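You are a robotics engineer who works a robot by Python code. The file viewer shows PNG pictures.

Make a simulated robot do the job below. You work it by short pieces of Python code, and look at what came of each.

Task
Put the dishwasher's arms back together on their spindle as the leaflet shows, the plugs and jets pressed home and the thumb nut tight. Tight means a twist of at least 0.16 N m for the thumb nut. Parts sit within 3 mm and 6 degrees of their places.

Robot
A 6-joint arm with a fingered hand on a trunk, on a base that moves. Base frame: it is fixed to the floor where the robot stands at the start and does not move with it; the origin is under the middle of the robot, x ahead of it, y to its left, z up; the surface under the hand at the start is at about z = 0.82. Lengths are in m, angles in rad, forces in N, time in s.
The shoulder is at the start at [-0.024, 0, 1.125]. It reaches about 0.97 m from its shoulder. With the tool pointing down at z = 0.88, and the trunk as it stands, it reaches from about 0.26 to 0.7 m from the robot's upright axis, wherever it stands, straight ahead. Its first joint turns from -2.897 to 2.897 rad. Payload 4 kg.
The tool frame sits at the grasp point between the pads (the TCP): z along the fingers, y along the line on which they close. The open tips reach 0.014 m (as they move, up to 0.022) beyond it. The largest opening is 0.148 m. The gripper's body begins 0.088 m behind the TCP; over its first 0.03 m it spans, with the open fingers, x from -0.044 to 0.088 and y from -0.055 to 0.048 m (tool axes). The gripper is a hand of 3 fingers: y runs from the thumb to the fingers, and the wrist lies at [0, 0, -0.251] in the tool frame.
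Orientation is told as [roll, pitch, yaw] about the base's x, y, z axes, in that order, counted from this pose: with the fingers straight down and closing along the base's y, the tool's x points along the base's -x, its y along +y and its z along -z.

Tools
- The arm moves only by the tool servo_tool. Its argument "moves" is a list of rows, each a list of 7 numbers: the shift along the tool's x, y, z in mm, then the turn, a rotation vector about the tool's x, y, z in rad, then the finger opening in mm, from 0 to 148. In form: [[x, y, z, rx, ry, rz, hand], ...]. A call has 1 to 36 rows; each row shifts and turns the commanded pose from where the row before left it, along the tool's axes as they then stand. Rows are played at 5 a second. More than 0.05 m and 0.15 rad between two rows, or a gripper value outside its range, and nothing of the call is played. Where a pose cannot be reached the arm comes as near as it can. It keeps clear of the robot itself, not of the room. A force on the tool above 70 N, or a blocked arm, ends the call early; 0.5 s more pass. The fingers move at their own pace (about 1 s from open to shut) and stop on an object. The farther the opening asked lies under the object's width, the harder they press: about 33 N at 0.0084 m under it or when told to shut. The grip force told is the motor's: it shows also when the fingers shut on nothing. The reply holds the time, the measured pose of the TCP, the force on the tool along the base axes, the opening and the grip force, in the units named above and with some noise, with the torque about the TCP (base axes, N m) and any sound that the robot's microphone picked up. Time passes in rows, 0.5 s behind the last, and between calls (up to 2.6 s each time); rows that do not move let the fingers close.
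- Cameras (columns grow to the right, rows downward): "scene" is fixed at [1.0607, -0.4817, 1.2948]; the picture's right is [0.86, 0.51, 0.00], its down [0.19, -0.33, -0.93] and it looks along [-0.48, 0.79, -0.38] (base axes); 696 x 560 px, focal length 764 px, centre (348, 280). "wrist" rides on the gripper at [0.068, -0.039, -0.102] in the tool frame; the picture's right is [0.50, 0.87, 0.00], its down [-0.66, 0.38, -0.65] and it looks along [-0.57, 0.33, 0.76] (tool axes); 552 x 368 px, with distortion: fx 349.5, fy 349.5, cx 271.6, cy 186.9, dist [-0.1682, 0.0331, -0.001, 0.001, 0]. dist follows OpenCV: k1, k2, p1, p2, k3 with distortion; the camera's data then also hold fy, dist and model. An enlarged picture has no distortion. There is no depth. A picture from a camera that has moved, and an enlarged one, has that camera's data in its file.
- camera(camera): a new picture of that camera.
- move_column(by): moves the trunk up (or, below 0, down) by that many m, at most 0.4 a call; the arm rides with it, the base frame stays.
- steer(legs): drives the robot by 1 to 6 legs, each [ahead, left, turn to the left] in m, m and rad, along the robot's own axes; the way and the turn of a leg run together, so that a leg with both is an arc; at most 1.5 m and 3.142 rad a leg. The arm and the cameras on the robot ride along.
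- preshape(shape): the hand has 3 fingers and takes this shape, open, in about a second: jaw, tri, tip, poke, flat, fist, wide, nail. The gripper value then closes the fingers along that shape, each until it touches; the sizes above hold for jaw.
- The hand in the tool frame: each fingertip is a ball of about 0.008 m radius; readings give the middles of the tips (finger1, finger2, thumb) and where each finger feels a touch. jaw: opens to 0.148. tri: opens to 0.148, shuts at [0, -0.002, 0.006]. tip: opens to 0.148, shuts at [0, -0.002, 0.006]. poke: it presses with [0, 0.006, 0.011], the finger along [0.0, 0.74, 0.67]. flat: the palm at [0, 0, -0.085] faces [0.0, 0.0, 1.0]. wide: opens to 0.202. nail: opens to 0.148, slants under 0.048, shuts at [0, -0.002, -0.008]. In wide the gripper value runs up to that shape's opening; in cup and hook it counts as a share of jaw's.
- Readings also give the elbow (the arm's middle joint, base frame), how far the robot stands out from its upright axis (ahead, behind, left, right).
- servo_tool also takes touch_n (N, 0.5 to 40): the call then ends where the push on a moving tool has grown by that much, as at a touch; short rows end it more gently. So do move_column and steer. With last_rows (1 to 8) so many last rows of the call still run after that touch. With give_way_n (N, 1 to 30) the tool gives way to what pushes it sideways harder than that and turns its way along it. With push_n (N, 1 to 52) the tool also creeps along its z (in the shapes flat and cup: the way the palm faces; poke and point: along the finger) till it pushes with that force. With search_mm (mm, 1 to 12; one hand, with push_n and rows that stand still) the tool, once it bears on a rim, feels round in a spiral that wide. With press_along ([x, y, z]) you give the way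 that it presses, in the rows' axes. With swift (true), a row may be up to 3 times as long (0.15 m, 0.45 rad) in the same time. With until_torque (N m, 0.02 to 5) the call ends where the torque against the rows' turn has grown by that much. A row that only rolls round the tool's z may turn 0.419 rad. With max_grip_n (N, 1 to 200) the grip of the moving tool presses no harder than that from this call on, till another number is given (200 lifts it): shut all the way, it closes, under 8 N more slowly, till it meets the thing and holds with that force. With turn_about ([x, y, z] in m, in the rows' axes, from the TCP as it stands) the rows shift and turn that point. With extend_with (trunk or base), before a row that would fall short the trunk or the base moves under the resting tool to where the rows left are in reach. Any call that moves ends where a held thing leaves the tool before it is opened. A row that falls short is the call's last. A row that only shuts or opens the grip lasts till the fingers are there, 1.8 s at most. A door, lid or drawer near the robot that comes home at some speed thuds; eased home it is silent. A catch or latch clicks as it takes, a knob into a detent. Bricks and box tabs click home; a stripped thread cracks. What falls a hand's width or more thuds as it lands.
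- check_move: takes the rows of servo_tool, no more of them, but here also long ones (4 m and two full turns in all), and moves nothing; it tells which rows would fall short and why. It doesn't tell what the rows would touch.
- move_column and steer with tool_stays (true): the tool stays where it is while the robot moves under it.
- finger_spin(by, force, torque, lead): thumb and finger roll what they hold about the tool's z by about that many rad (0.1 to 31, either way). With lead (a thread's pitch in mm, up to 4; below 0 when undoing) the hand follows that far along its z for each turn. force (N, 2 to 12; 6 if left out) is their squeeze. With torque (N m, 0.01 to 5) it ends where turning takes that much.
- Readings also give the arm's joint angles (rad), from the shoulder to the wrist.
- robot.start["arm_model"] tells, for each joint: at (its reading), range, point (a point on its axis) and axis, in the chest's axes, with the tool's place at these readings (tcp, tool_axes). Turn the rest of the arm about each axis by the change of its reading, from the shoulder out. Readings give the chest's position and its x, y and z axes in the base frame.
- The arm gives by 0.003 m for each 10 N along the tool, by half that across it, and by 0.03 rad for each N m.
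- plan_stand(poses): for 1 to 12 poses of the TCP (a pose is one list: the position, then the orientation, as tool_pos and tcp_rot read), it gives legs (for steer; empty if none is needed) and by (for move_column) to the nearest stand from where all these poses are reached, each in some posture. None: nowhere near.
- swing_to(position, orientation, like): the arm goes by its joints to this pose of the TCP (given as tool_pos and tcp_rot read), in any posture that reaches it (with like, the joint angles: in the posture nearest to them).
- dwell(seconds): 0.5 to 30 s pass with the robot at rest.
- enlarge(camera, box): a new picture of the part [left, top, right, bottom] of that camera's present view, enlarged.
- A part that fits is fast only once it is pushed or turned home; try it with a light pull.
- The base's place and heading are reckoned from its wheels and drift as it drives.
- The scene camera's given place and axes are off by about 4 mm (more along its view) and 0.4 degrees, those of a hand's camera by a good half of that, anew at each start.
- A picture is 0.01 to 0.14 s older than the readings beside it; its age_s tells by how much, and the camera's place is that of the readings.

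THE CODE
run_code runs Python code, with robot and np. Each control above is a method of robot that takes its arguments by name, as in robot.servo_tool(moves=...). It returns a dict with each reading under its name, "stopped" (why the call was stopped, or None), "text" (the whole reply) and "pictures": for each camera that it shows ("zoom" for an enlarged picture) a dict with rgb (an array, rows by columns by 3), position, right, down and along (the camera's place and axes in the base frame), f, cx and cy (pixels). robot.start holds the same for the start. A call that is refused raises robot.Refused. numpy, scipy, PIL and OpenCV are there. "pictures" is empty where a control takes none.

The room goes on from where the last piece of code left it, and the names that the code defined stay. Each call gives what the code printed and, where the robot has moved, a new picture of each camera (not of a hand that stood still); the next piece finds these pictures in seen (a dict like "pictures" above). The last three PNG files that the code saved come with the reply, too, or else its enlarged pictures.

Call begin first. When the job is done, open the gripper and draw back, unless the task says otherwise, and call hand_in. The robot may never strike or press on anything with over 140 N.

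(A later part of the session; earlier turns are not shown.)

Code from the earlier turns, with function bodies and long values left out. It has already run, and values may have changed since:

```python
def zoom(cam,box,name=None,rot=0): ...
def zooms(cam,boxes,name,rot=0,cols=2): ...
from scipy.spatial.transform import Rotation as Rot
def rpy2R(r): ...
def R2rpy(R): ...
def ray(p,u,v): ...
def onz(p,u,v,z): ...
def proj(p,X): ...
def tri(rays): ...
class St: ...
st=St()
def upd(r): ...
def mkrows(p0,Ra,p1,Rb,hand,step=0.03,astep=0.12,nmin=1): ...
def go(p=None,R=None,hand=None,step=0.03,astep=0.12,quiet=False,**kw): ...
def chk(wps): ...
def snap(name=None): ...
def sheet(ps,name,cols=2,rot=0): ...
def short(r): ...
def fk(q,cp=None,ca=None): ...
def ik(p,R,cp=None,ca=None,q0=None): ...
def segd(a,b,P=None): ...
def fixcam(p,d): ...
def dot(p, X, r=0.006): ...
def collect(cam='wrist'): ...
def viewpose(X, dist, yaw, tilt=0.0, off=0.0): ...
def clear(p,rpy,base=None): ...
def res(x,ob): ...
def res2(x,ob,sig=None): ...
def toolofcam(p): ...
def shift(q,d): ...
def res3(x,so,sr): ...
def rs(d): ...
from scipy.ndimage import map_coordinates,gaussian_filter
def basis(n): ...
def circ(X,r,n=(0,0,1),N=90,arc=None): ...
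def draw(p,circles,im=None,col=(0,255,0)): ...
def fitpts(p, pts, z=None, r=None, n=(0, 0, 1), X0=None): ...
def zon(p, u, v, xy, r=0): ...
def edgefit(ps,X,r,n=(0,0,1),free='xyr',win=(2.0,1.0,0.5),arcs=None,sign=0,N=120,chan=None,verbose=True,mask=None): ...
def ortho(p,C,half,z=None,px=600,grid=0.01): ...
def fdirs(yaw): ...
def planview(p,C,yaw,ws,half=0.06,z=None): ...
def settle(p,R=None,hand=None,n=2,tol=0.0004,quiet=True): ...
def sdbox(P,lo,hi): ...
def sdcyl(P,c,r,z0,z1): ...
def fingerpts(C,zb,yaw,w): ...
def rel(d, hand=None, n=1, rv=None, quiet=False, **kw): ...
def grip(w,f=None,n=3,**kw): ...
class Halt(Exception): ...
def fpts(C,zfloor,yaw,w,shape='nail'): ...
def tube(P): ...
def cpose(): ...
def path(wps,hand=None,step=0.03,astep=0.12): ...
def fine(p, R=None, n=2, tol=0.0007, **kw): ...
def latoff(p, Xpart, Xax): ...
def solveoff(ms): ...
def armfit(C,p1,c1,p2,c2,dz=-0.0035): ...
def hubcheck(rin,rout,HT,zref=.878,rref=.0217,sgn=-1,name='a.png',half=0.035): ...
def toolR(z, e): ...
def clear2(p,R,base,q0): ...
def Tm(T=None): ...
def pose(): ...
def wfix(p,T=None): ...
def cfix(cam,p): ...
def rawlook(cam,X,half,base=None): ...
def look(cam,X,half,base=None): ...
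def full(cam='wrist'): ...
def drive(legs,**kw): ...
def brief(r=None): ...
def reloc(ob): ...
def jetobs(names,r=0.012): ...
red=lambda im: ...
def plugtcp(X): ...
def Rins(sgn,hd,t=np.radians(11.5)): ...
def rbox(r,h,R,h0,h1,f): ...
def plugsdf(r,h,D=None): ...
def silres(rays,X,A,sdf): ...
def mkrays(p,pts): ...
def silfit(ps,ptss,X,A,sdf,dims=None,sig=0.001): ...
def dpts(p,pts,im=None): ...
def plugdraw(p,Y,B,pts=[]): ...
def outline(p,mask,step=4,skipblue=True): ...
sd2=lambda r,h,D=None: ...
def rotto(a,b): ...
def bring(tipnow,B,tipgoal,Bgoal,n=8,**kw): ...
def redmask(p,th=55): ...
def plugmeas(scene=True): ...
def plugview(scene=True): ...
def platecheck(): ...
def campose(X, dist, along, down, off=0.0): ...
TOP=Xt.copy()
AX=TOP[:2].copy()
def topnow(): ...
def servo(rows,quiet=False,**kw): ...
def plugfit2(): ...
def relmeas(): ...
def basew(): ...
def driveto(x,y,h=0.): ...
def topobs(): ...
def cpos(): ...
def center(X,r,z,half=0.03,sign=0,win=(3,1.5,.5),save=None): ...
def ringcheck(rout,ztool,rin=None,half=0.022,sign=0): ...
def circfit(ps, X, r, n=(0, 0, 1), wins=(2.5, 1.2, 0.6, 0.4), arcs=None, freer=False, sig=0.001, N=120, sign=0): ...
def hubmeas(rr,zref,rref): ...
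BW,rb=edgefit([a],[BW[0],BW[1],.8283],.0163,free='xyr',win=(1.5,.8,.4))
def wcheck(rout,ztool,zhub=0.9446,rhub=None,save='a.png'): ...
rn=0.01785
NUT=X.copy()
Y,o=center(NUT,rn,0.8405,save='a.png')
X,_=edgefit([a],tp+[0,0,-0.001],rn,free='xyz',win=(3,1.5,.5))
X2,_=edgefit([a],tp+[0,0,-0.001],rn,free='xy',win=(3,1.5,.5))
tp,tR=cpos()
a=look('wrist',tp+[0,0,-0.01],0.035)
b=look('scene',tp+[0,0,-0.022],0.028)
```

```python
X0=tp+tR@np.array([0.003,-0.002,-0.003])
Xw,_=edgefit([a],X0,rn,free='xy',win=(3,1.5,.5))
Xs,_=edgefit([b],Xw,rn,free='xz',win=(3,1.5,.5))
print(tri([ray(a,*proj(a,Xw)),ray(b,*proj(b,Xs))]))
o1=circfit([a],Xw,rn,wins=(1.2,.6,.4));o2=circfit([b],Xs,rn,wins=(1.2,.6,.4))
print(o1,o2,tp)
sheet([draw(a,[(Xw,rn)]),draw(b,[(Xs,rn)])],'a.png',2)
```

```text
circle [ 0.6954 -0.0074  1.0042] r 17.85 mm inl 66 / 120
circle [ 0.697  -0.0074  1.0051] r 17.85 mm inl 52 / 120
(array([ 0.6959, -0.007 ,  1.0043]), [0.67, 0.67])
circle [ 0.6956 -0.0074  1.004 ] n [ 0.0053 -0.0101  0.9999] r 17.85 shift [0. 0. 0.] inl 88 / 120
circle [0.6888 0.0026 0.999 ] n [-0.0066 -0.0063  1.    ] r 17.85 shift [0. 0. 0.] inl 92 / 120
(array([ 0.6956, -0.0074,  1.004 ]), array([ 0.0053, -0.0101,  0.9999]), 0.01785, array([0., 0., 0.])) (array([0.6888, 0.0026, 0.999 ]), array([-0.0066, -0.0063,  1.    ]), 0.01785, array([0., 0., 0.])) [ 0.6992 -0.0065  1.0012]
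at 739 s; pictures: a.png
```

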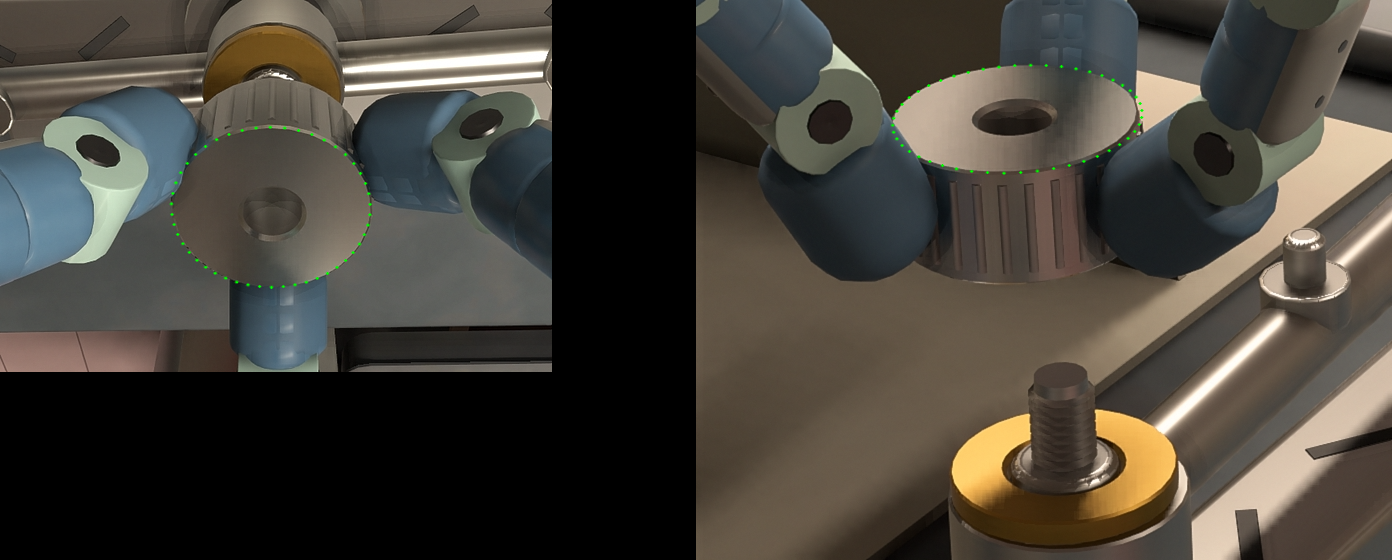

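```python
NT=tR.T@(np.array([0.6957,-0.0073,1.0042])-tp);print(NT)
rel([0.0048,0.0018,-0.020],n=5,touch_n=2)
def ncheck(save='a.png'):
    tp,tR=cpos();Hc=tp+tR@NT
    a=look('wrist',Hc-[0,0,.015],0.035);b=look('scene',Hc-[0,0,.016],0.022)
    Xw,_=edgefit([a],Hc,rn,free='xy',win=(2.5,1.2,.5));Xs,_=edgefit([b],Xw,rn,free='xz',win=(2.5,1.2,.5))
    Hw,_=edgefit([a],np.r_[AX,0.948],rb,free='xy',win=(2.5,1.2,.5));Hs,_=edgefit([b],np.r_[AX,0.948],rb,free='xz',win=(1.5,1.0,.5))
    sheet([draw(a,[(Xw,rn),(Hw,rb)]),draw(b,[(Xs,rn),(Hs,rb),(TOP,.004)])],save,2)
    print('tp',tp,'Xw',Xw,'Hw',Hw,'Xs',Xs,'Hs',Hs)
    solveoff([latoff(a,Xw,Hw),latoff(b,Xs,Hs)])
    return solveoff([latoff(a,Xw,TOP),latoff(b,Xs,TOP)])
o=ncheck()
```

```text
[ 0.0026 -0.0025 -0.003 ]
t 741.0 pos [ 0.7036 -0.0014  0.983 ] rot [ 0.002 -0.001 -0.519] F [0.7, 0.3, -1.0] T [-0.01, 0.03, 0.02] w 0.0316 g 13.9 
    touch : [[0.0162, 0.009, 0.0053], [-0.0116, 0.006, 0.0061], [0.0013, -0.0205, 0.007]]
circle [ 0.6989 -0.0046  0.9881] r 17.85 mm inl 69 / 120
circle [ 0.7005 -0.0046  0.9885] r 17.85 mm inl 24 / 120
circle [ 0.6985 -0.0067  0.948 ] r 16.60 mm inl 35 / 120
circle [ 0.7008 -0.0055  0.9483] r 16.60 mm inl 82 / 120
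tp [ 0.703  -0.0034  0.9851] Xw [ 0.6989 -0.0046  0.9881] Hw [ 0.6985 -0.0067  0.948 ] Xs [ 0.7005 -0.0046  0.9885] Hs [ 0.7008 -0.0055  0.9483]
offset mm [-1.229   2.1021] lateral [-2.0813  0.2838]
offset mm [-0.4368  0.9024] lateral [-0.8949  0.1943]
at 741 s; pictures: scene, wrist, a.png
```

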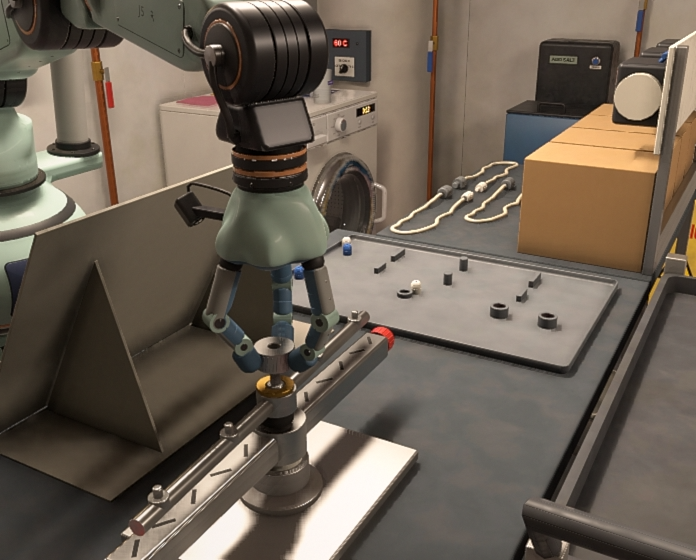

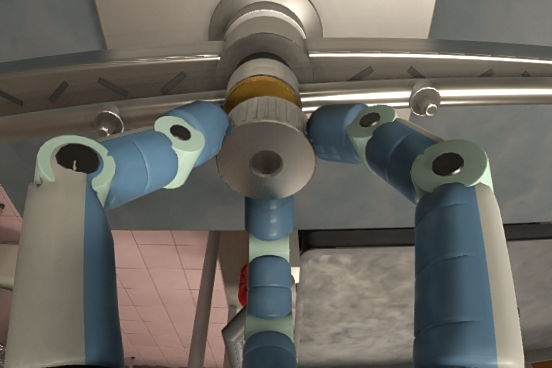

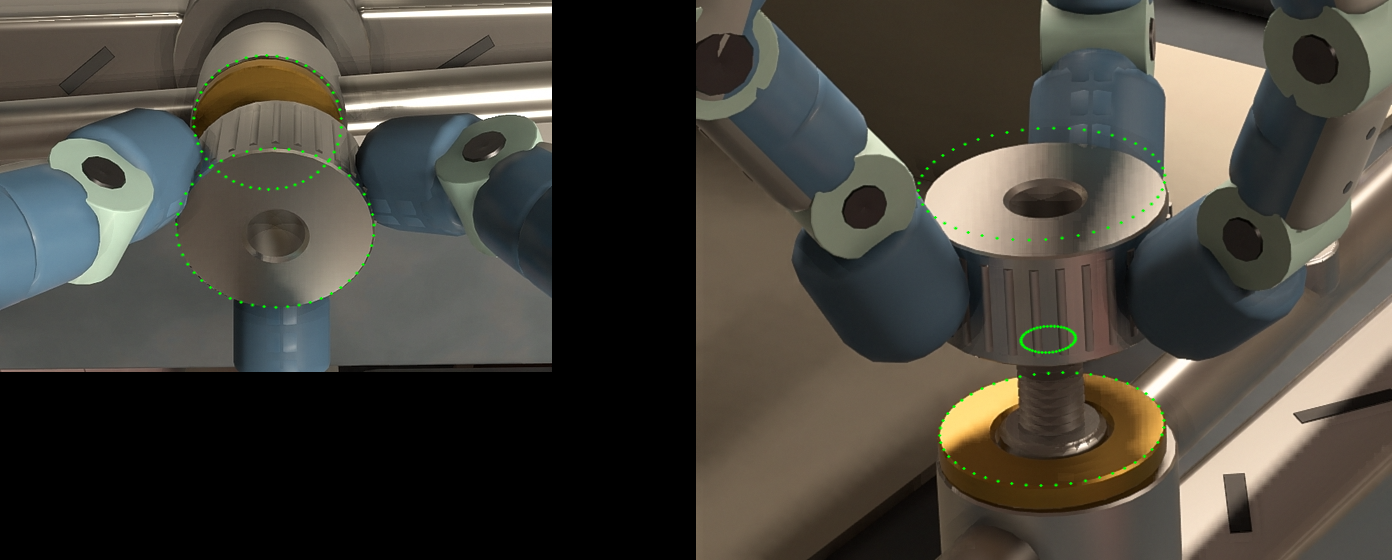

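```python
def gridfit(p,X,r,axes=(0,2),half=0.004,step=0.00025,N=90,arc=None,sg=1.0):
    g=gaussian_filter(p['rgb'].astype(float),(sg,sg,0));gy,gx=np.gradient(g,axis=(0,1))
    C0=circ(np.zeros(3),r,np.array([0,0,1.]),N,arc);C1=circ(np.zeros(3),r+0.0003,np.array([0,0,1.]),N,arc)
    uv0=proj(p,X+C0);tg=np.roll(uv0,-1,0)-np.roll(uv0,1,0);nn=np.c_[tg[:,1],-tg[:,0]];nn/=np.linalg.norm(nn,axis=1)[:,None]
    best=(-1,None)
    for d0 in np.arange(-half,half+1e-9,step):
        for d1 in np.arange(-half,half+1e-9,step):
            Y=np.array(X,float);Y[axes[0]]+=d0;Y[axes[1]]+=d1;uv=proj(p,Y+C0)
            ij=np.round(uv).astype(int);ok=(ij[:,0]>=0)&(ij[:,0]<g.shape[1])&(ij[:,1]>=0)&(ij[:,1]<g.shape[0]);ij=ij[ok]
            m=np.linalg.norm(gx[ij[:,1],ij[:,0]]*nn[ok,:1]+gy[ij[:,1],ij[:,0]]*nn[ok,1:],axis=1)
            s=np.sqrt(np.minimum(m,25)).sum()
            if s>best[0]: best=(s,Y)
    return best[1]
def ncheck(save='a.png'):
    tp,tR=cpos();Hc=tp+tR@NT
    a=look('wrist',Hc-[0,0,.015],0.035);b=look('scene',Hc-[0,0,.016],0.022)
    Xw=gridfit(a,Hc,rn,(0,1));Xs=gridfit(b,Xw,rn-0.0002)
    Hw=gridfit(a,np.r_[AX,0.948],rb,(0,1),0.003);Hs=gridfit(b,np.r_[AX,0.948],rb,half=0.002)
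    sheet([draw(a,[(Xw,rn),(Hw,rb)]),draw(b,[(Xs,rn),(Hs,rb),(TOP,.004)])],save,2)
    print('tp',tp,'Xw',Xw,'Hw',Hw,'Xs',Xs,'Hs',Hs)
    o=solveoff([latoff(a,Xw,Hw),latoff(b,Xs,Hs)])
    solveoff([latoff(a,Xw,TOP),latoff(b,Xs,TOP)]);return o
rel([0.0007,-0.0018,-0.003],n=3,touch_n=2)
o=ncheck()
```

```text
t 741.9 pos [ 0.7031 -0.0057  0.9816] rot [ 0.002 -0.001 -0.519] F [-0.4, 0.0, -1.4] T [0.01, -0.02, -0.04] w 0.0316 g 14.0 
    touch : [[0.0159, 0.008, 0.0047], [-0.0115, 0.0061, 0.0065], [0.0008, -0.0194, 0.0058]]
tp [ 0.7041 -0.0058  0.9804] Xw [ 0.6998 -0.0071  0.9834] Hw [ 0.6987 -0.0063  0.948 ] Xs [ 0.7008 -0.0071  0.9836] Hs [ 0.7007 -0.0055  0.9482]
offset mm [-0.4445 -0.8194] lateral [ 0.8293 -0.849 ]
offset mm [-0.0818 -1.6288] lateral [ 1.6303 -1.0483]
at 742 s; pictures: scene, wrist, a.png
```

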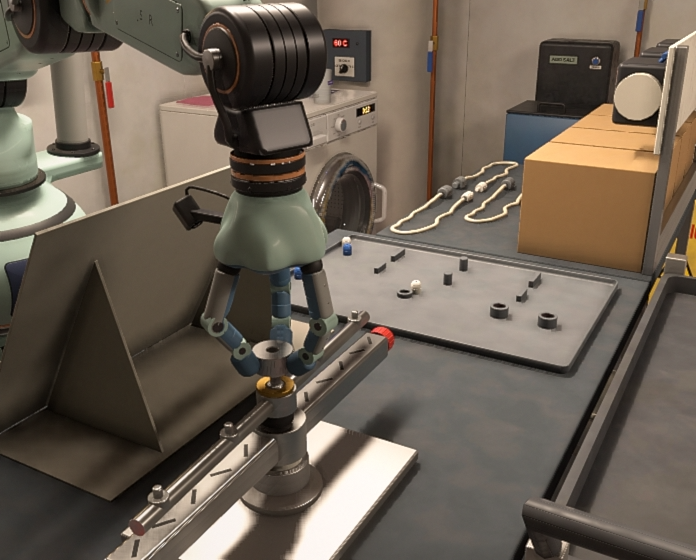

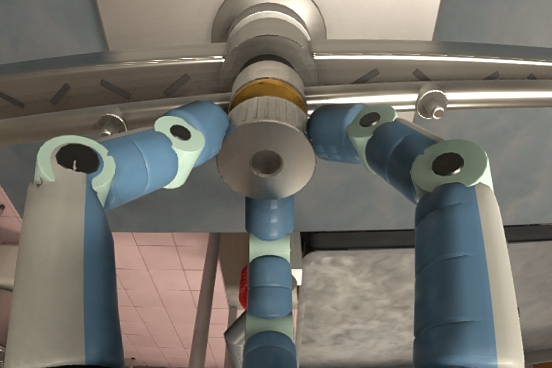

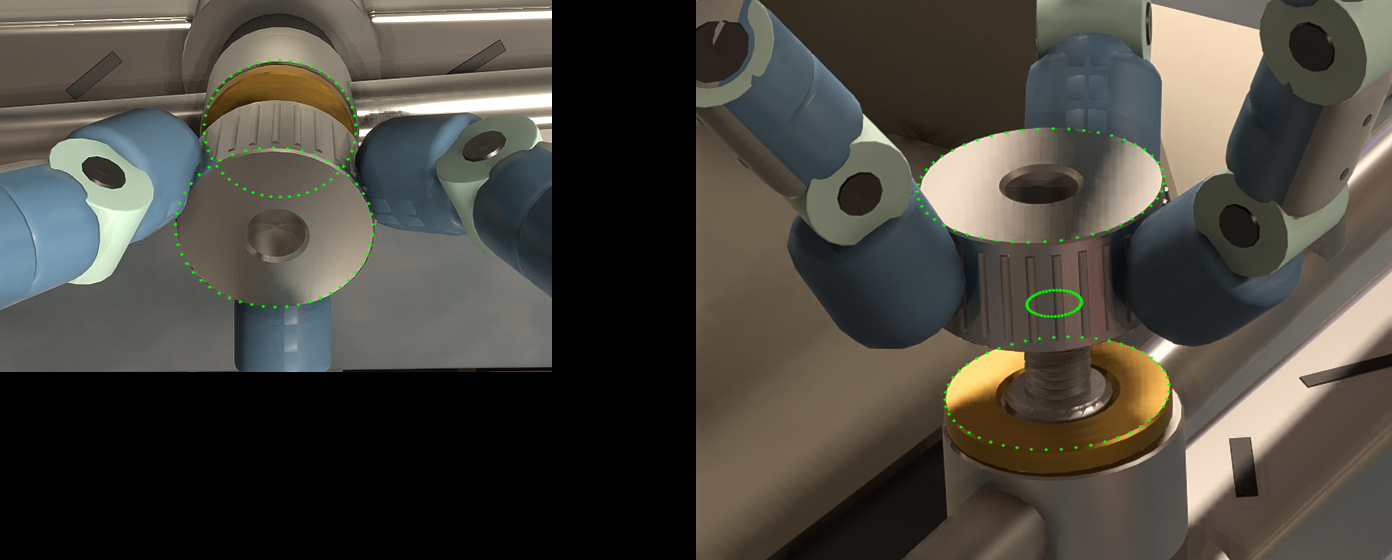

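```python
rel([0.0004,0.0007,0],n=2)
r=rel([0,0,-0.009],n=12,touch_n=3,give_way_n=1)
o=ncheck()
upd(robot.dwell(seconds=1));brief()
```

```text
t 742.7 pos [ 0.704  -0.0057  0.9798] rot [ 0.002 -0.001 -0.519] F [-0.3, 0.3, -1.3] T [-0.01, 0.0, -0.01] w 0.0316 g 13.7 
    touch : [[0.0157, 0.0077, 0.0047], [-0.0113, 0.0064, 0.0066], [0.0006, -0.0199, 0.0063]]
t 744.6 pos [ 0.704  -0.0044  0.9775] rot [ 0.002 -0.003 -0.519] F [0.1, -0.3, 0.3] T [0.0, 0.02, 0.0] w 0.0324 g 14.0 STOP stopped in row 8: the force on the tool changed by as much as was asked; the commanded pose now lies on the row's line, as far along as the tool got
    touch : [[0.016, 0.0088, 0.0051], [-0.0122, 0.0056, 0.0047], [0.0008, -0.0193, 0.006]]
tp [ 0.7039 -0.0051  0.977 ] Xw [ 0.6999 -0.0062  0.98  ] Hw [ 0.6979 -0.0068  0.948 ] Xs [ 0.7014 -0.0062  0.9807] Hs [ 0.7007 -0.0055  0.9482]
offset mm [-0.2769  0.618 ] lateral [-0.6112  0.1511]
offset mm [ 0.4834 -0.7213] lateral [ 0.7096 -0.0485]
t 745.6 pos [ 0.704  -0.0044  0.9775] rot [ 0.002 -0.003 -0.519] F [0.1, -0.52, 0.3] T [0.0, 0.0, 0.01] w 0.0324 g 13.6 
    touch : [[0.0157, 0.0085, 0.0054], [-0.013, 0.0057, 0.005], [0.0015, -0.0207, 0.0065]]
at 746 s; pictures: scene, wrist, a.png
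```

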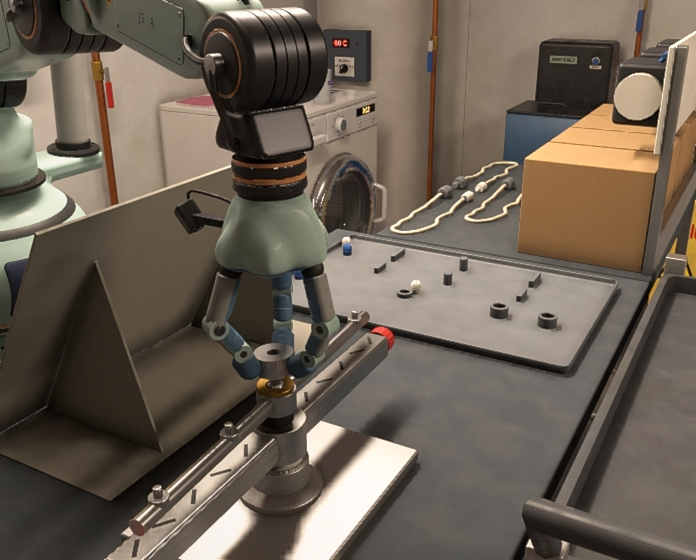

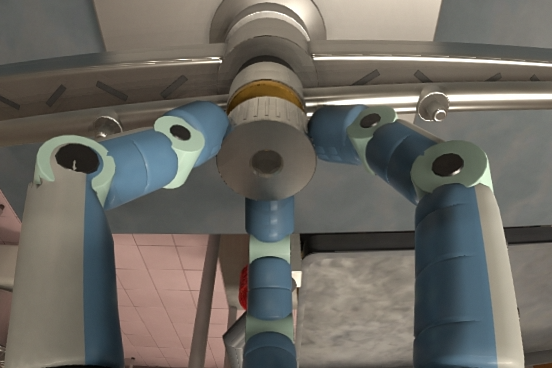

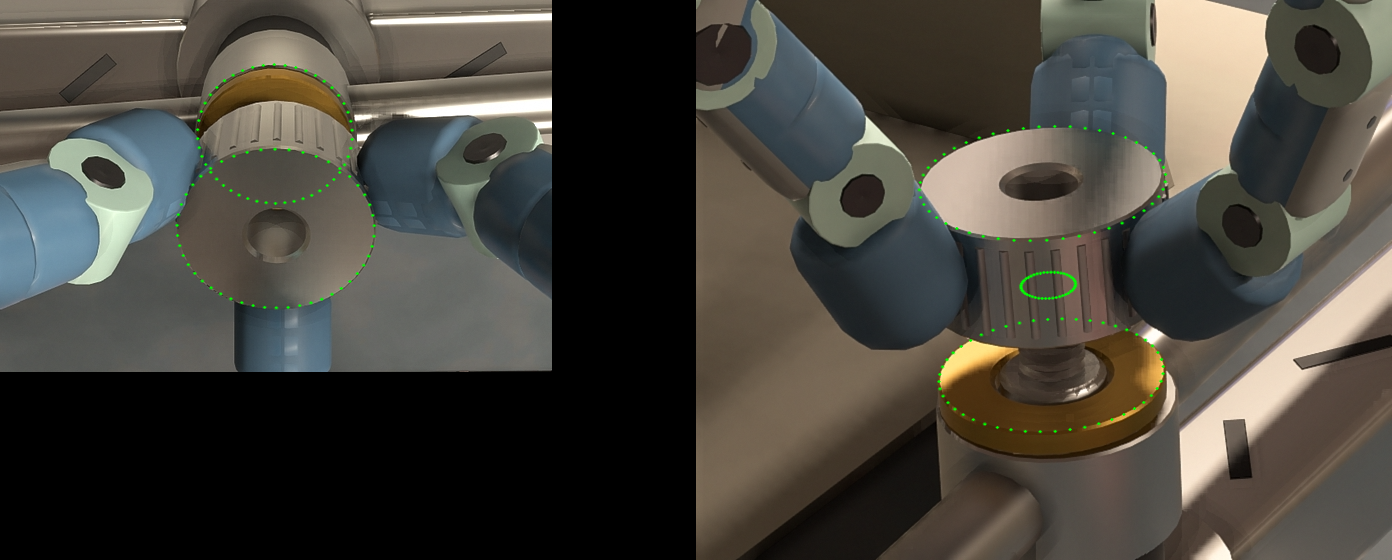

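```python
def ntilt(save='a.png'):
    tp,tR=cpos();Hc=tp+tR@NT
    a=look('wrist',Hc-[0,0,.008],0.028);b=look('scene',Hc-[0,0,.014],0.022)
    Xw=gridfit(a,Hc,rn,(0,1));Xs=gridfit(b,Xw,rn-0.0002)
    o1=circfit([a],Xw,rn,wins=(1.0,.6,.4));o2=circfit([b],Xs,rn,wins=(1.0,.6,.4))
    print('tp',tp,'Xw',Xw,'Xs',Xs,'in tool',tR.T@(Xw-tp)*1000)
    if save: sheet([draw(a,[(o1[0],rn,o1[1])]),draw(b,[(o2[0],rn,o2[1])])],save,2)
    return a,b
ntilt(None)
grip(0,n=5,push_n=4)
ntilt(None)
TA=[0.0026,-0.0025,0.]
servo([[0,0,0,0,0,-0.14,0]]*5+[[0,0,0,0,0,0,0]]*2,push_n=4,turn_about=TA)
ntilt()
```

```text
circle [ 0.7005 -0.0063  0.9794] n [-0.027   0.003   0.9996] r 17.85 shift [0. 0. 0.] inl 92 / 120
circle [ 0.697  -0.0003  0.9769] n [-0.015  -0.0001  0.9999] r 17.85 shift [0. 0. 0.] inl 71 / 120
tp [ 0.704  -0.0052  0.977 ] Xw [ 0.6999 -0.0063  0.98  ] Xs [ 0.7017 -0.0063  0.9808] in tool [ 2.9581 -2.9473 -3.0211]
t 746.9 pos [ 0.703  -0.0055  0.9738] rot [ 0.002 -0.001 -0.519] F [0.14, -0.24, -0.03] T [0.01, 0.01, 0.0] w 0.0324 g 14.0 
    touch : [[0.0169, 0.0085, 0.0045], [-0.0119, 0.0061, 0.0045], [0.0015, -0.0206, 0.0061]]
circle [ 0.7002 -0.0067  0.976 ] n [-0.0245 -0.005   0.9997] r 17.85 shift [0. 0. 0.] inl 89 / 120
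circle [ 0.6974 -0.0009  0.973 ] n [-0.0147 -0.0033  0.9999] r 17.85 shift [0. 0. 0.] inl 73 / 120
tp [ 0.7039 -0.0056  0.9734] Xw [ 0.6999 -0.0067  0.9765] Xs [ 0.7019 -0.0067  0.977 ] in tool [ 2.9595 -2.9469 -3.0215]
t 748.8 pos [ 0.7041 -0.0022  0.9695] rot [-0.004 -0.004  0.175] F [2.75, -2.31, 1.86] T [0.02, 0.09, -0.44] w 0.031 g 14.3 
    touch : [[0.0116, 0.0119, 0.005], [-0.0135, 0.0019, 0.004], [0.0012, -0.0209, 0.0057]]
circle [ 0.701  -0.0061  0.973 ] n [ 0.0058 -0.0022  1.    ] r 17.85 shift [0. 0. 0.] inl 106 / 120
circle [ 0.7001 -0.0049  0.9728] n [-0.006  -0.0002  1.    ] r 17.85 shift [0. 0. 0.] inl 72 / 120
tp [ 0.7037 -0.0027  0.9697] Xw [ 0.7013 -0.0059  0.9727] Xs [ 0.701  -0.0059  0.9737] in tool [ 2.9379 -2.6855 -3.0208]
at 749 s; pictures: scene, wrist, a.png
```

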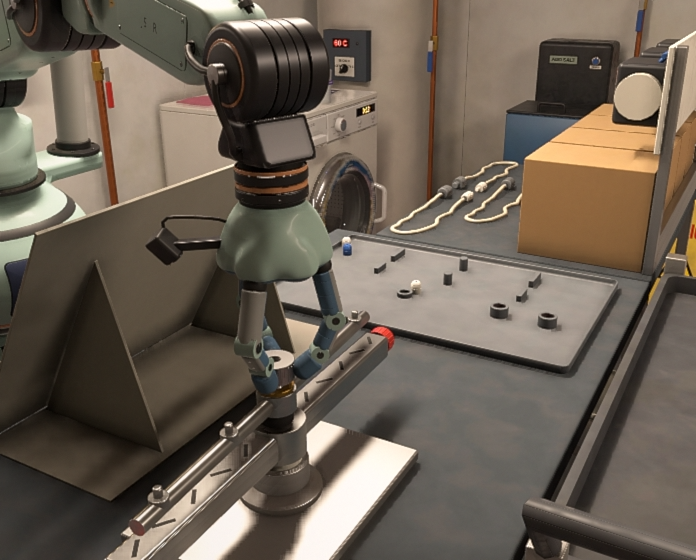

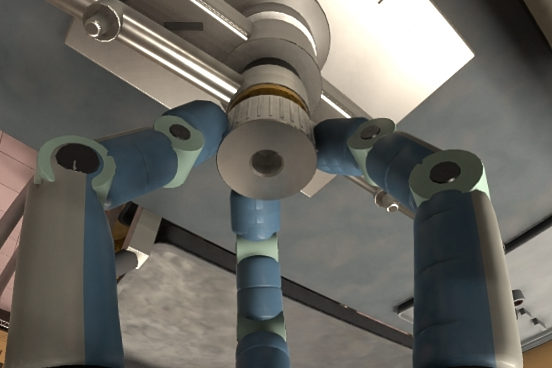

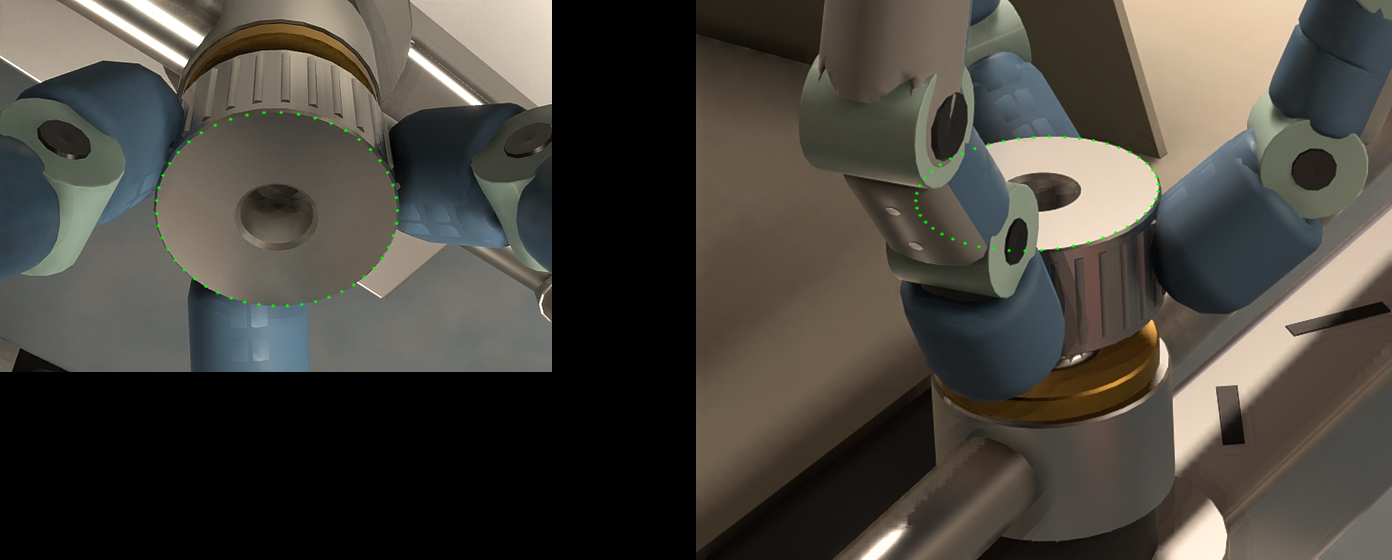

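```python
print(st.r['text'])
for i in range(5):
    servo([[0,0,0,0,0,0.08,0]]+[[0,0,0,0,0,0,0]],turn_about=TA)
a,b=ntilt()
```

```text
clock: 748.8
tool_pos: [0.7097, -0.0055, 0.9695]
tcp_rot: [-0.004, -0.004, 0.166]
wrist_force: [3.6, -2.3, 3.9]
mean force: [2.75, -2.31, 1.86]
wrist_torque: [0.02, 0.09, -0.44]
width: 0.031
gripper_force: 14.3
shape: tip
fingertips: [[0.0149, 0.0164, 0.0049], [-0.0189, 0.003, 0.0042], [0.0004, -0.0259, 0.0067]]
touch: [[0.0116, 0.0119, 0.005], [-0.0135, 0.0019, 0.004], [0.0012, -0.0209, 0.0057]]
joint angles: [0.311, 1.122, 0.0, 0.595, 0.024, 1.34, -2.056]
elbow: [0.3814, 0.1051, 1.2629]
joints allow a turn about the tool's z of: [5.061, -0.873]
trunk travel left (down, up): [-0.309, 0.008]
robot x, y, heading: [0.0451, 0.2136, -0.0]
stands out: [0.72, 0.26, 0.331, 0.288]
chest position: [0.004, 0.213, 1.1645]
chest axes: [[0.9965, -0.0036, -0.0839], [0.0036, 1.0, 0.0002], [0.0839, -0.0005, 0.9965]]
t 749.4 pos [ 0.7046 -0.0021  0.9698] rot [-0.001 -0.008  0.099] F [7.7, -0.4, 3.3] T [-0.01, 0.03, -0.22] w 0.0317 g 13.1 
    touch : [[0.0145, 0.0127, 0.005], [-0.0109, 0.0041, 0.0039], [0.0014, -0.0216, 0.0063]]
t 750.1 pos [ 0.7065 -0.002   0.9703] rot [-0.002 -0.004  0.021] F [8.3, -1.2, 3.7] T [0.04, 0.04, -0.16] w 0.032 g 13.5 
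    touch : [[0.0158, 0.011, 0.0047], [-0.0088, 0.0059, 0.004], [0.0018, -0.0216, 0.0056]]
t 751.0 pos [ 0.7066 -0.0013  0.9698] rot [ 0.    -0.009 -0.048] F [8.1, 1.8, 5.3] T [-0.04, 0.02, 0.07] w 0.0327 g 13.7 
    touch : [[0.0164, 0.0097, 0.005], [-0.0024, 0.0093, 0.0023], [0.0018, -0.0226, 0.0059]]
t 751.9 pos [ 0.7064 -0.0011  0.97  ] rot [ 0.    -0.009 -0.125] F [5.4, 4.8, 3.6] T [-0.01, -0.03, 0.05] w 0.0324 g 13.9 
    touch : [[0.0148, 0.009, 0.0051], [-0.0062, 0.0073, 0.003], [0.0017, -0.0233, 0.0056]]
t 752.6 pos [ 0.7055 -0.0015  0.9698] rot [ 0.003 -0.006 -0.207] F [4.5, 4.2, 3.1] T [-0.06, -0.03, -0.02] w 0.0323 g 14.3 
    touch : [[0.0138, 0.0087, 0.0043], [-0.0081, 0.0064, 0.0037], [0.0013, -0.0235, 0.0061]]
circle [ 0.7015 -0.006   0.9736] n [ 0.0019 -0.0009  1.    ] r 17.85 shift [0. 0. 0.] inl 101 / 120
circle [0.6943 0.0032 0.9674] n [ 0.0014 -0.0041  1.    ] r 17.85 shift [0. 0. 0.] inl 88 / 120
tp [ 0.706  -0.0012  0.9711] Xw [ 0.7011 -0.0061  0.9741] Xs [ 0.7014 -0.0061  0.9736] in tool [ 3.7451 -5.7774 -3.0393]
at 753 s; pictures: scene, wrist, a.png
```

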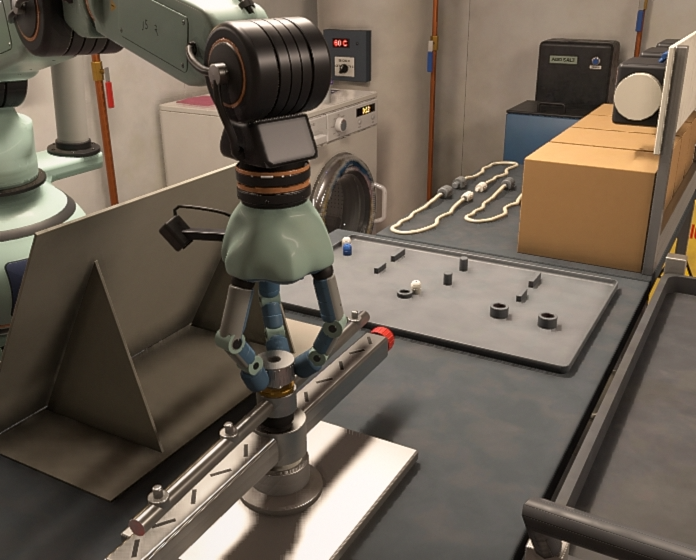

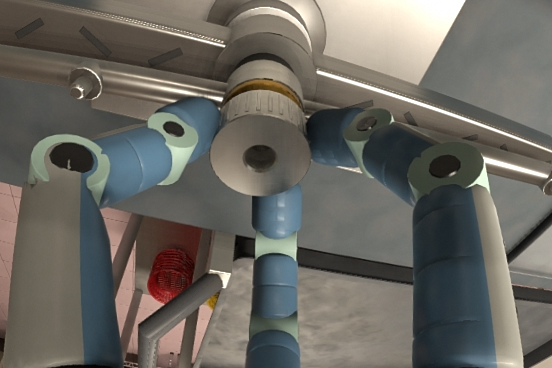

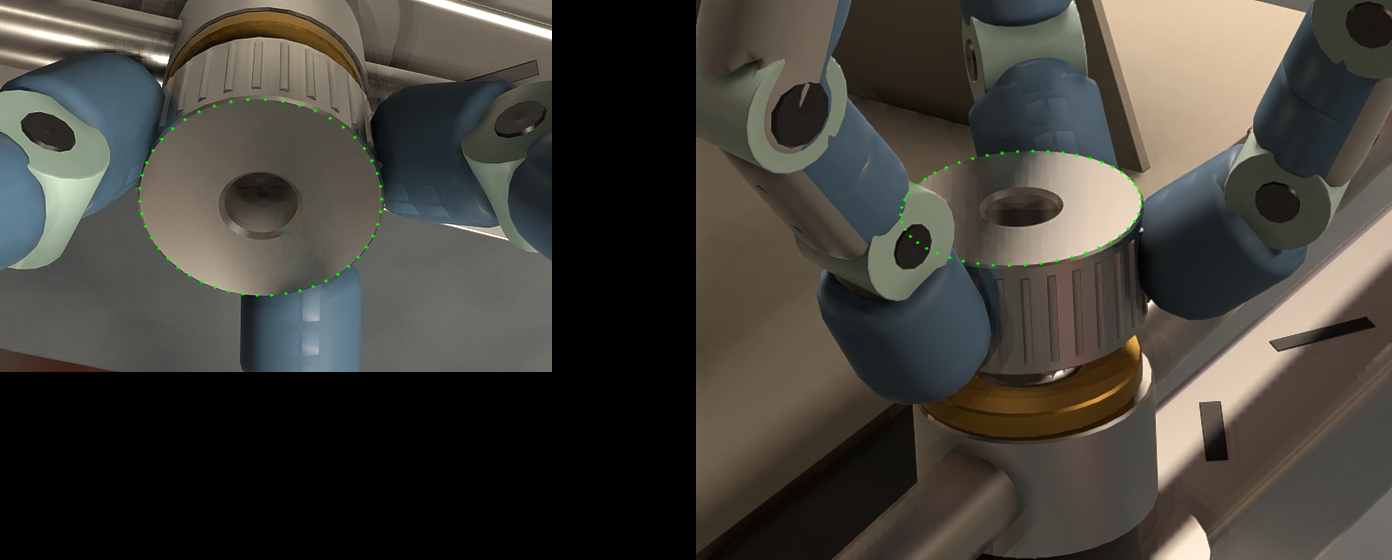

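```python
grip(48,n=4)
st.cmd=None
def ncen(z=None,save='a.png'):
    b=look('scene',[AX[0],AX[1],NZ-0.012],0.022);Xs=gridfit(b,np.r_[AX,NZ if z is None else z],rn-0.0002,half=0.004)
    base=snap();a=look('wrist',np.r_[AX,Xs[2]-0.006],0.028,base);Xw=gridfit(a,np.r_[AX,Xs[2]],rn,(0,1))
    tc,Rc=toolofcam(base);M,t=Tm();tp=M@tc+t
    if save: sheet([draw(a,[(Xw,rn)]),draw(b,[(Xs,rn)])],save,2)
    print('nut scene',Xs,'wrist',Xw,'hand',tp,'off',(Xw-tp)*1000);return Xs,Xw-tp,a,b
NZ=0.9736
Xs,o,a,b=ncen()
rel([o[0],o[1],0],n=2,rv=[0,0,0.4])
Xs,o,a,b=ncen()
```

```text
t 755.0 pos [ 0.7053 -0.0001  0.97  ] rot [ 0.005 -0.008 -0.204] F [0.01, -0.04, 0.01] T [-0.01, 0.0, 0.0] w 0.0487 g 0.0 
nut scene [ 0.7009 -0.0055  0.9734] wrist [ 0.7017 -0.006   0.9734] hand [ 0.7063 -0.0007  0.9714] off [-4.6243 -5.3843  1.9014]
Traceback (most recent call last):
  File "code156", line 11, in <module>
    rel([o[0],o[1],0],n=2,rv=[0,0,0.4])
    ~~~^^^^^^^^^^^^^^^^^^^^^^^^^^^^^^^^
  File "code34", line 8, in rel
    return servo(rows,quiet=quiet,**kw)
  File "code90", line 5, in servo
    r=upd(robot.servo_tool(moves=rows[i:i+36],**kw)); st.hand=rows[i:i+36][-1][6]
          ~~~~~~~~~~~~~~~~^^^^^^^^^^^^^^^^^^^^^^^^^
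Refused: row 1 steps farther than a row can; nothing moved
at 755 s; pictures: scene, wrist, a.png
```

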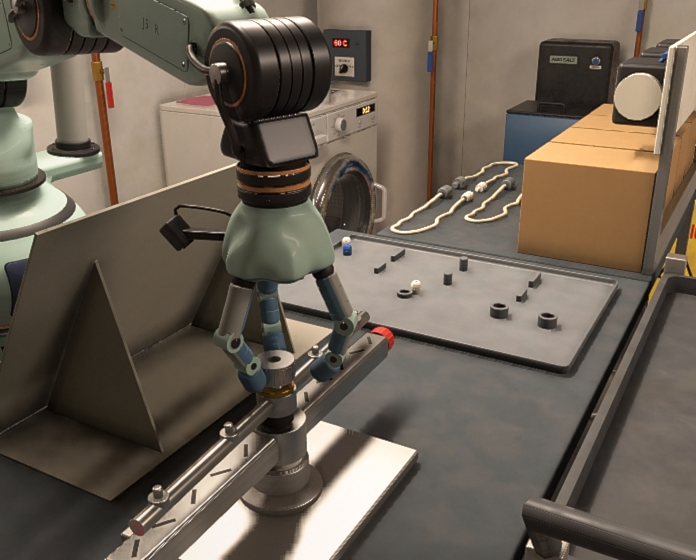

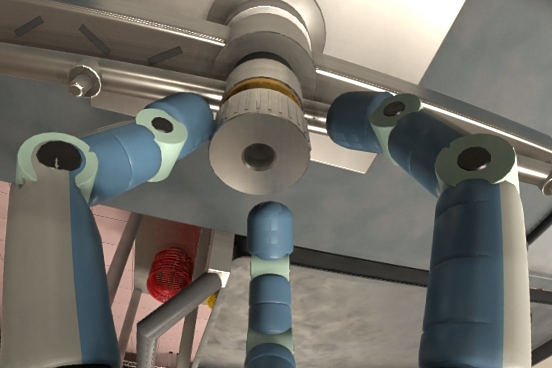

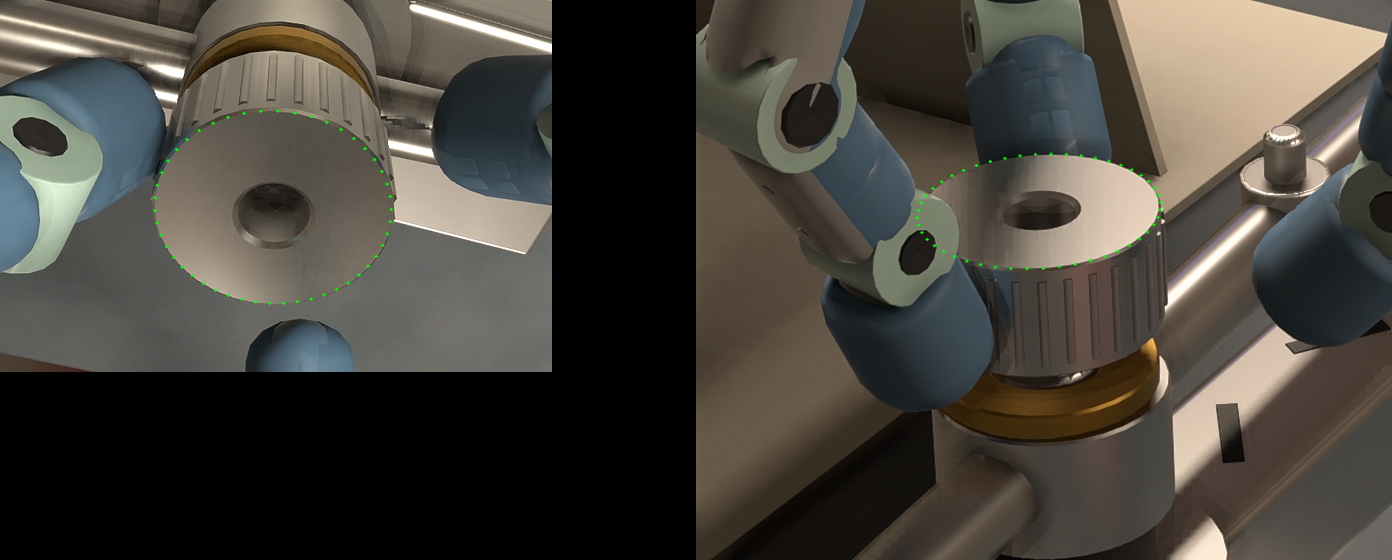

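```python
R=pose()[1];rv=Rot.from_matrix(rpy2R([0,0,R2rpy(R)[2]])@R.T).as_rotvec()
rel([o[0],o[1],0.0005],n=3,rv=rv)
Xs,o,a,b=ncen()
if np.linalg.norm(o[:2])>0.0007:
    rel([o[0]*.8,o[1]*.8,0],n=2);Xs,o,a,b=ncen()
```

```text
t 756.0 pos [ 0.6983 -0.01    0.9687] rot [-0.003  0.001 -0.218] F [-0.1, -0.3, -0.2] T [0.01, 0.0, -0.02] w 0.0488 g 0.0 
nut scene [ 0.7009 -0.0055  0.9734] wrist [ 0.7002 -0.0065  0.9734] hand [ 0.6988 -0.0093  0.9681] off [1.3816 2.8025 5.235 ]
t 756.4 pos [ 0.7008 -0.0077  0.9687] rot [-0.003  0.001 -0.218] F [-0.4, -0.4, 0.1] T [-0.02, 0.0, 0.02] w 0.0487 g 0.0 
nut scene [ 0.7009 -0.0055  0.9734] wrist [ 0.7019 -0.0068  0.9734] hand [ 0.7013 -0.0081  0.9685] off [0.6098 1.2782 4.851 ]
at 756 s; pictures: scene, wrist, a.png
```

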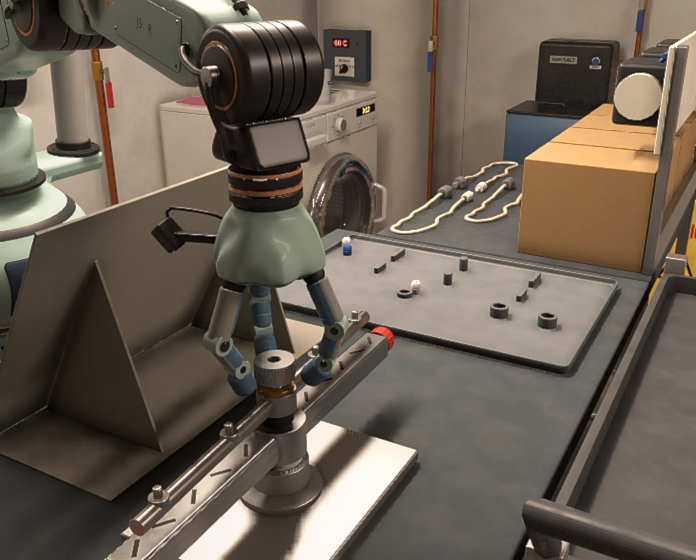

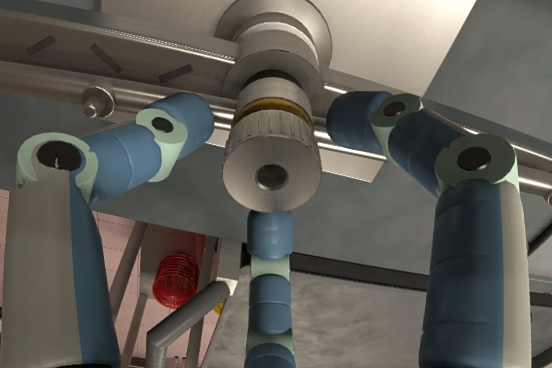

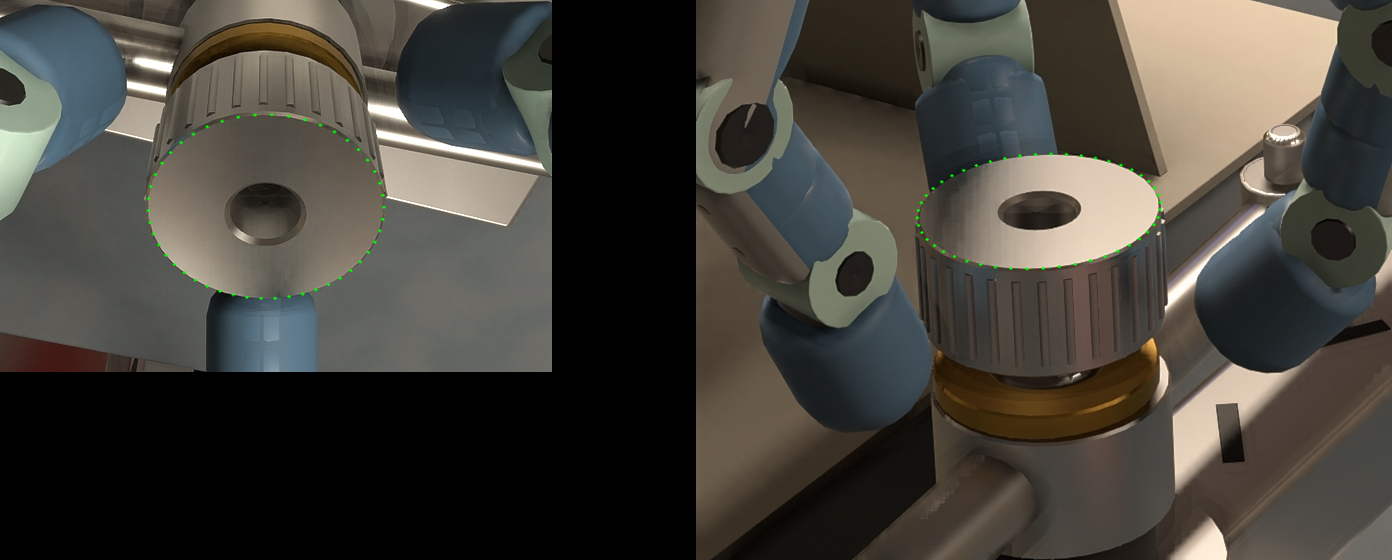

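```python
rel([0.0005,0.001,0.003],n=2)
Xs,o,a0,b0=ncen(save=None)
r=upd(robot.finger_spin(by=6.28,force=6,torque=0.1,lead=1.5));st.cmd=None;st.hand=st.r['width']*1000;brief();print(r['text'][:600])
Xs,o,a,b=ncen()
```

```text
t 757.0 pos [ 0.7013 -0.0057  0.9708] rot [-0.003  0.001 -0.218] F [0.2, -0.3, 0.4] T [0.0, 0.01, -0.01] w 0.0488 g 0.0 
nut scene [ 0.7009 -0.0055  0.9734] wrist [ 0.7029 -0.0065  0.9734] hand [ 0.7017 -0.0068  0.9727] off [1.26   0.2489 0.6984]
t 786.3 pos [ 0.6999 -0.0055  0.9676] rot [-0.002 -0.007  2.919] F [0.02, 0.44, -0.01] T [0.03, -0.02, -0.04] w 0.0422 g 0.1 
    fingers rolled : 6.283
    strokes : 5
clock: 786.3
tool_pos: [0.7055, -0.0087, 0.9676]
tcp_rot: [-0.002, -0.007, 2.91]
wrist_force: [-0.4, 0.7, 0.6]
mean force: [0.02, 0.44, -0.01]
wrist_torque: [0.03, -0.02, -0.04]
width: 0.0422
gripper_force: 0.1
shape: tip
fingertips: [[0.0265, 0.0153, 0.0055], [-0.0261, 0.0153, 0.0056], [0.0, -0.029, 0.0054]]
joint angles: [0.319, 1.126, 0.0, 0.592, 0.028, 1.351, 1.475]
elbow: [0.3794, 0.0997, 1.2607]
trunk travel left (down, up): [-0.308, 0.008]
robot x, y, heading: [0.0451, 0.2136, -0.0]
stands out: [0.765, 0.26, 0.331, 0.274]
chest position: [0.0043, 0.2136, 1.1642]
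chest axes: [[0.9965, -0
nut scene [ 0.7009 -0.0055  0.9716] wrist [ 0.7017 -0.008   0.9716] hand [ 0.7016 -0.0076  0.9681] off [ 0.0908 -0.4712  3.5222]
at 786 s; pictures: scene, wrist, a.png
```

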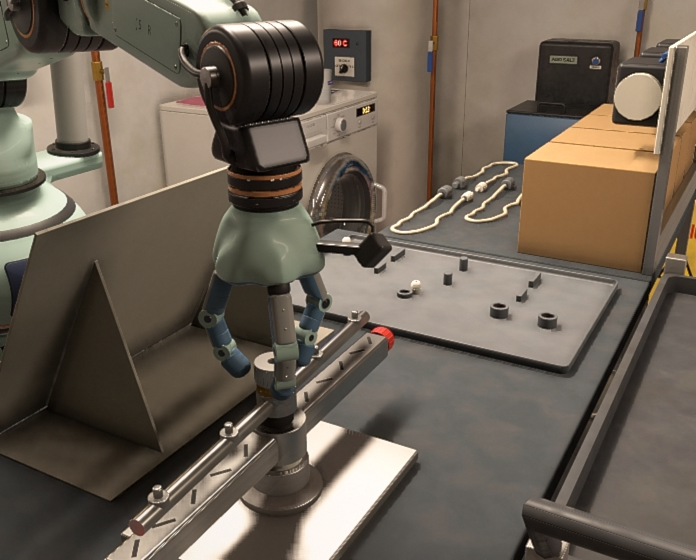

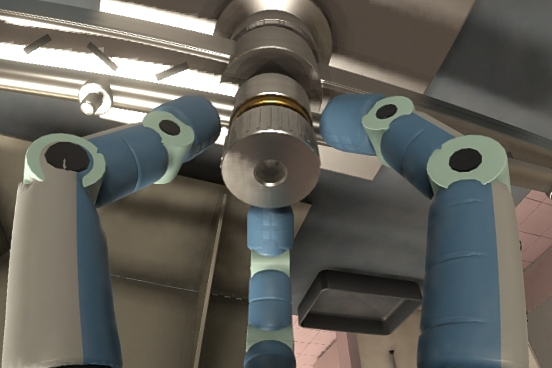

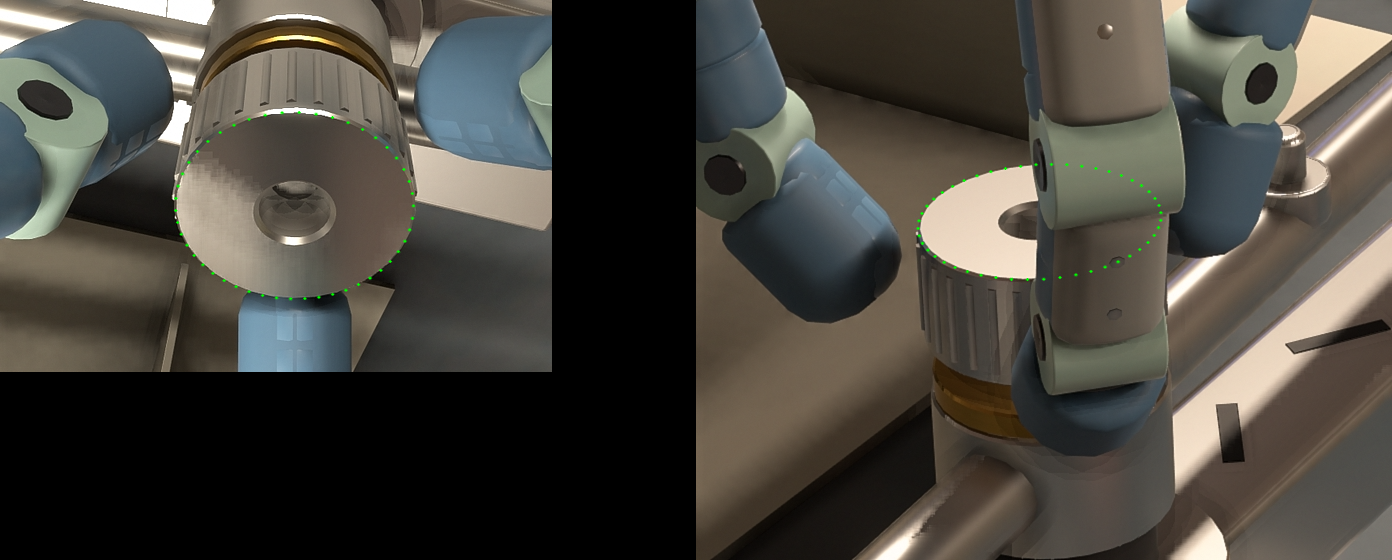

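```python
NZ=0.9716
r=upd(robot.finger_spin(by=12.5,force=6,torque=0.1,lead=1.5));st.cmd=None;st.hand=st.r['width']*1000;brief()
NZ=0.9686
Xs,o,a,b=ncen()
```

```text
t 833.8 pos [ 0.7006 -0.007   0.9634] rot [-0.012 -0.016  2.982] F [-0.09, -0.23, -0.48] T [-0.04, 0.04, 0.0] w 0.0412 g 0.0 
    fingers rolled : 12.497
    strokes : 5
nut scene [ 0.7009 -0.0055  0.9686] wrist [ 0.6992 -0.007   0.9686] hand [ 0.6999 -0.0065  0.9642] off [-0.6923 -0.5205  4.3691]
at 834 s; pictures: scene, wrist, a.png
```

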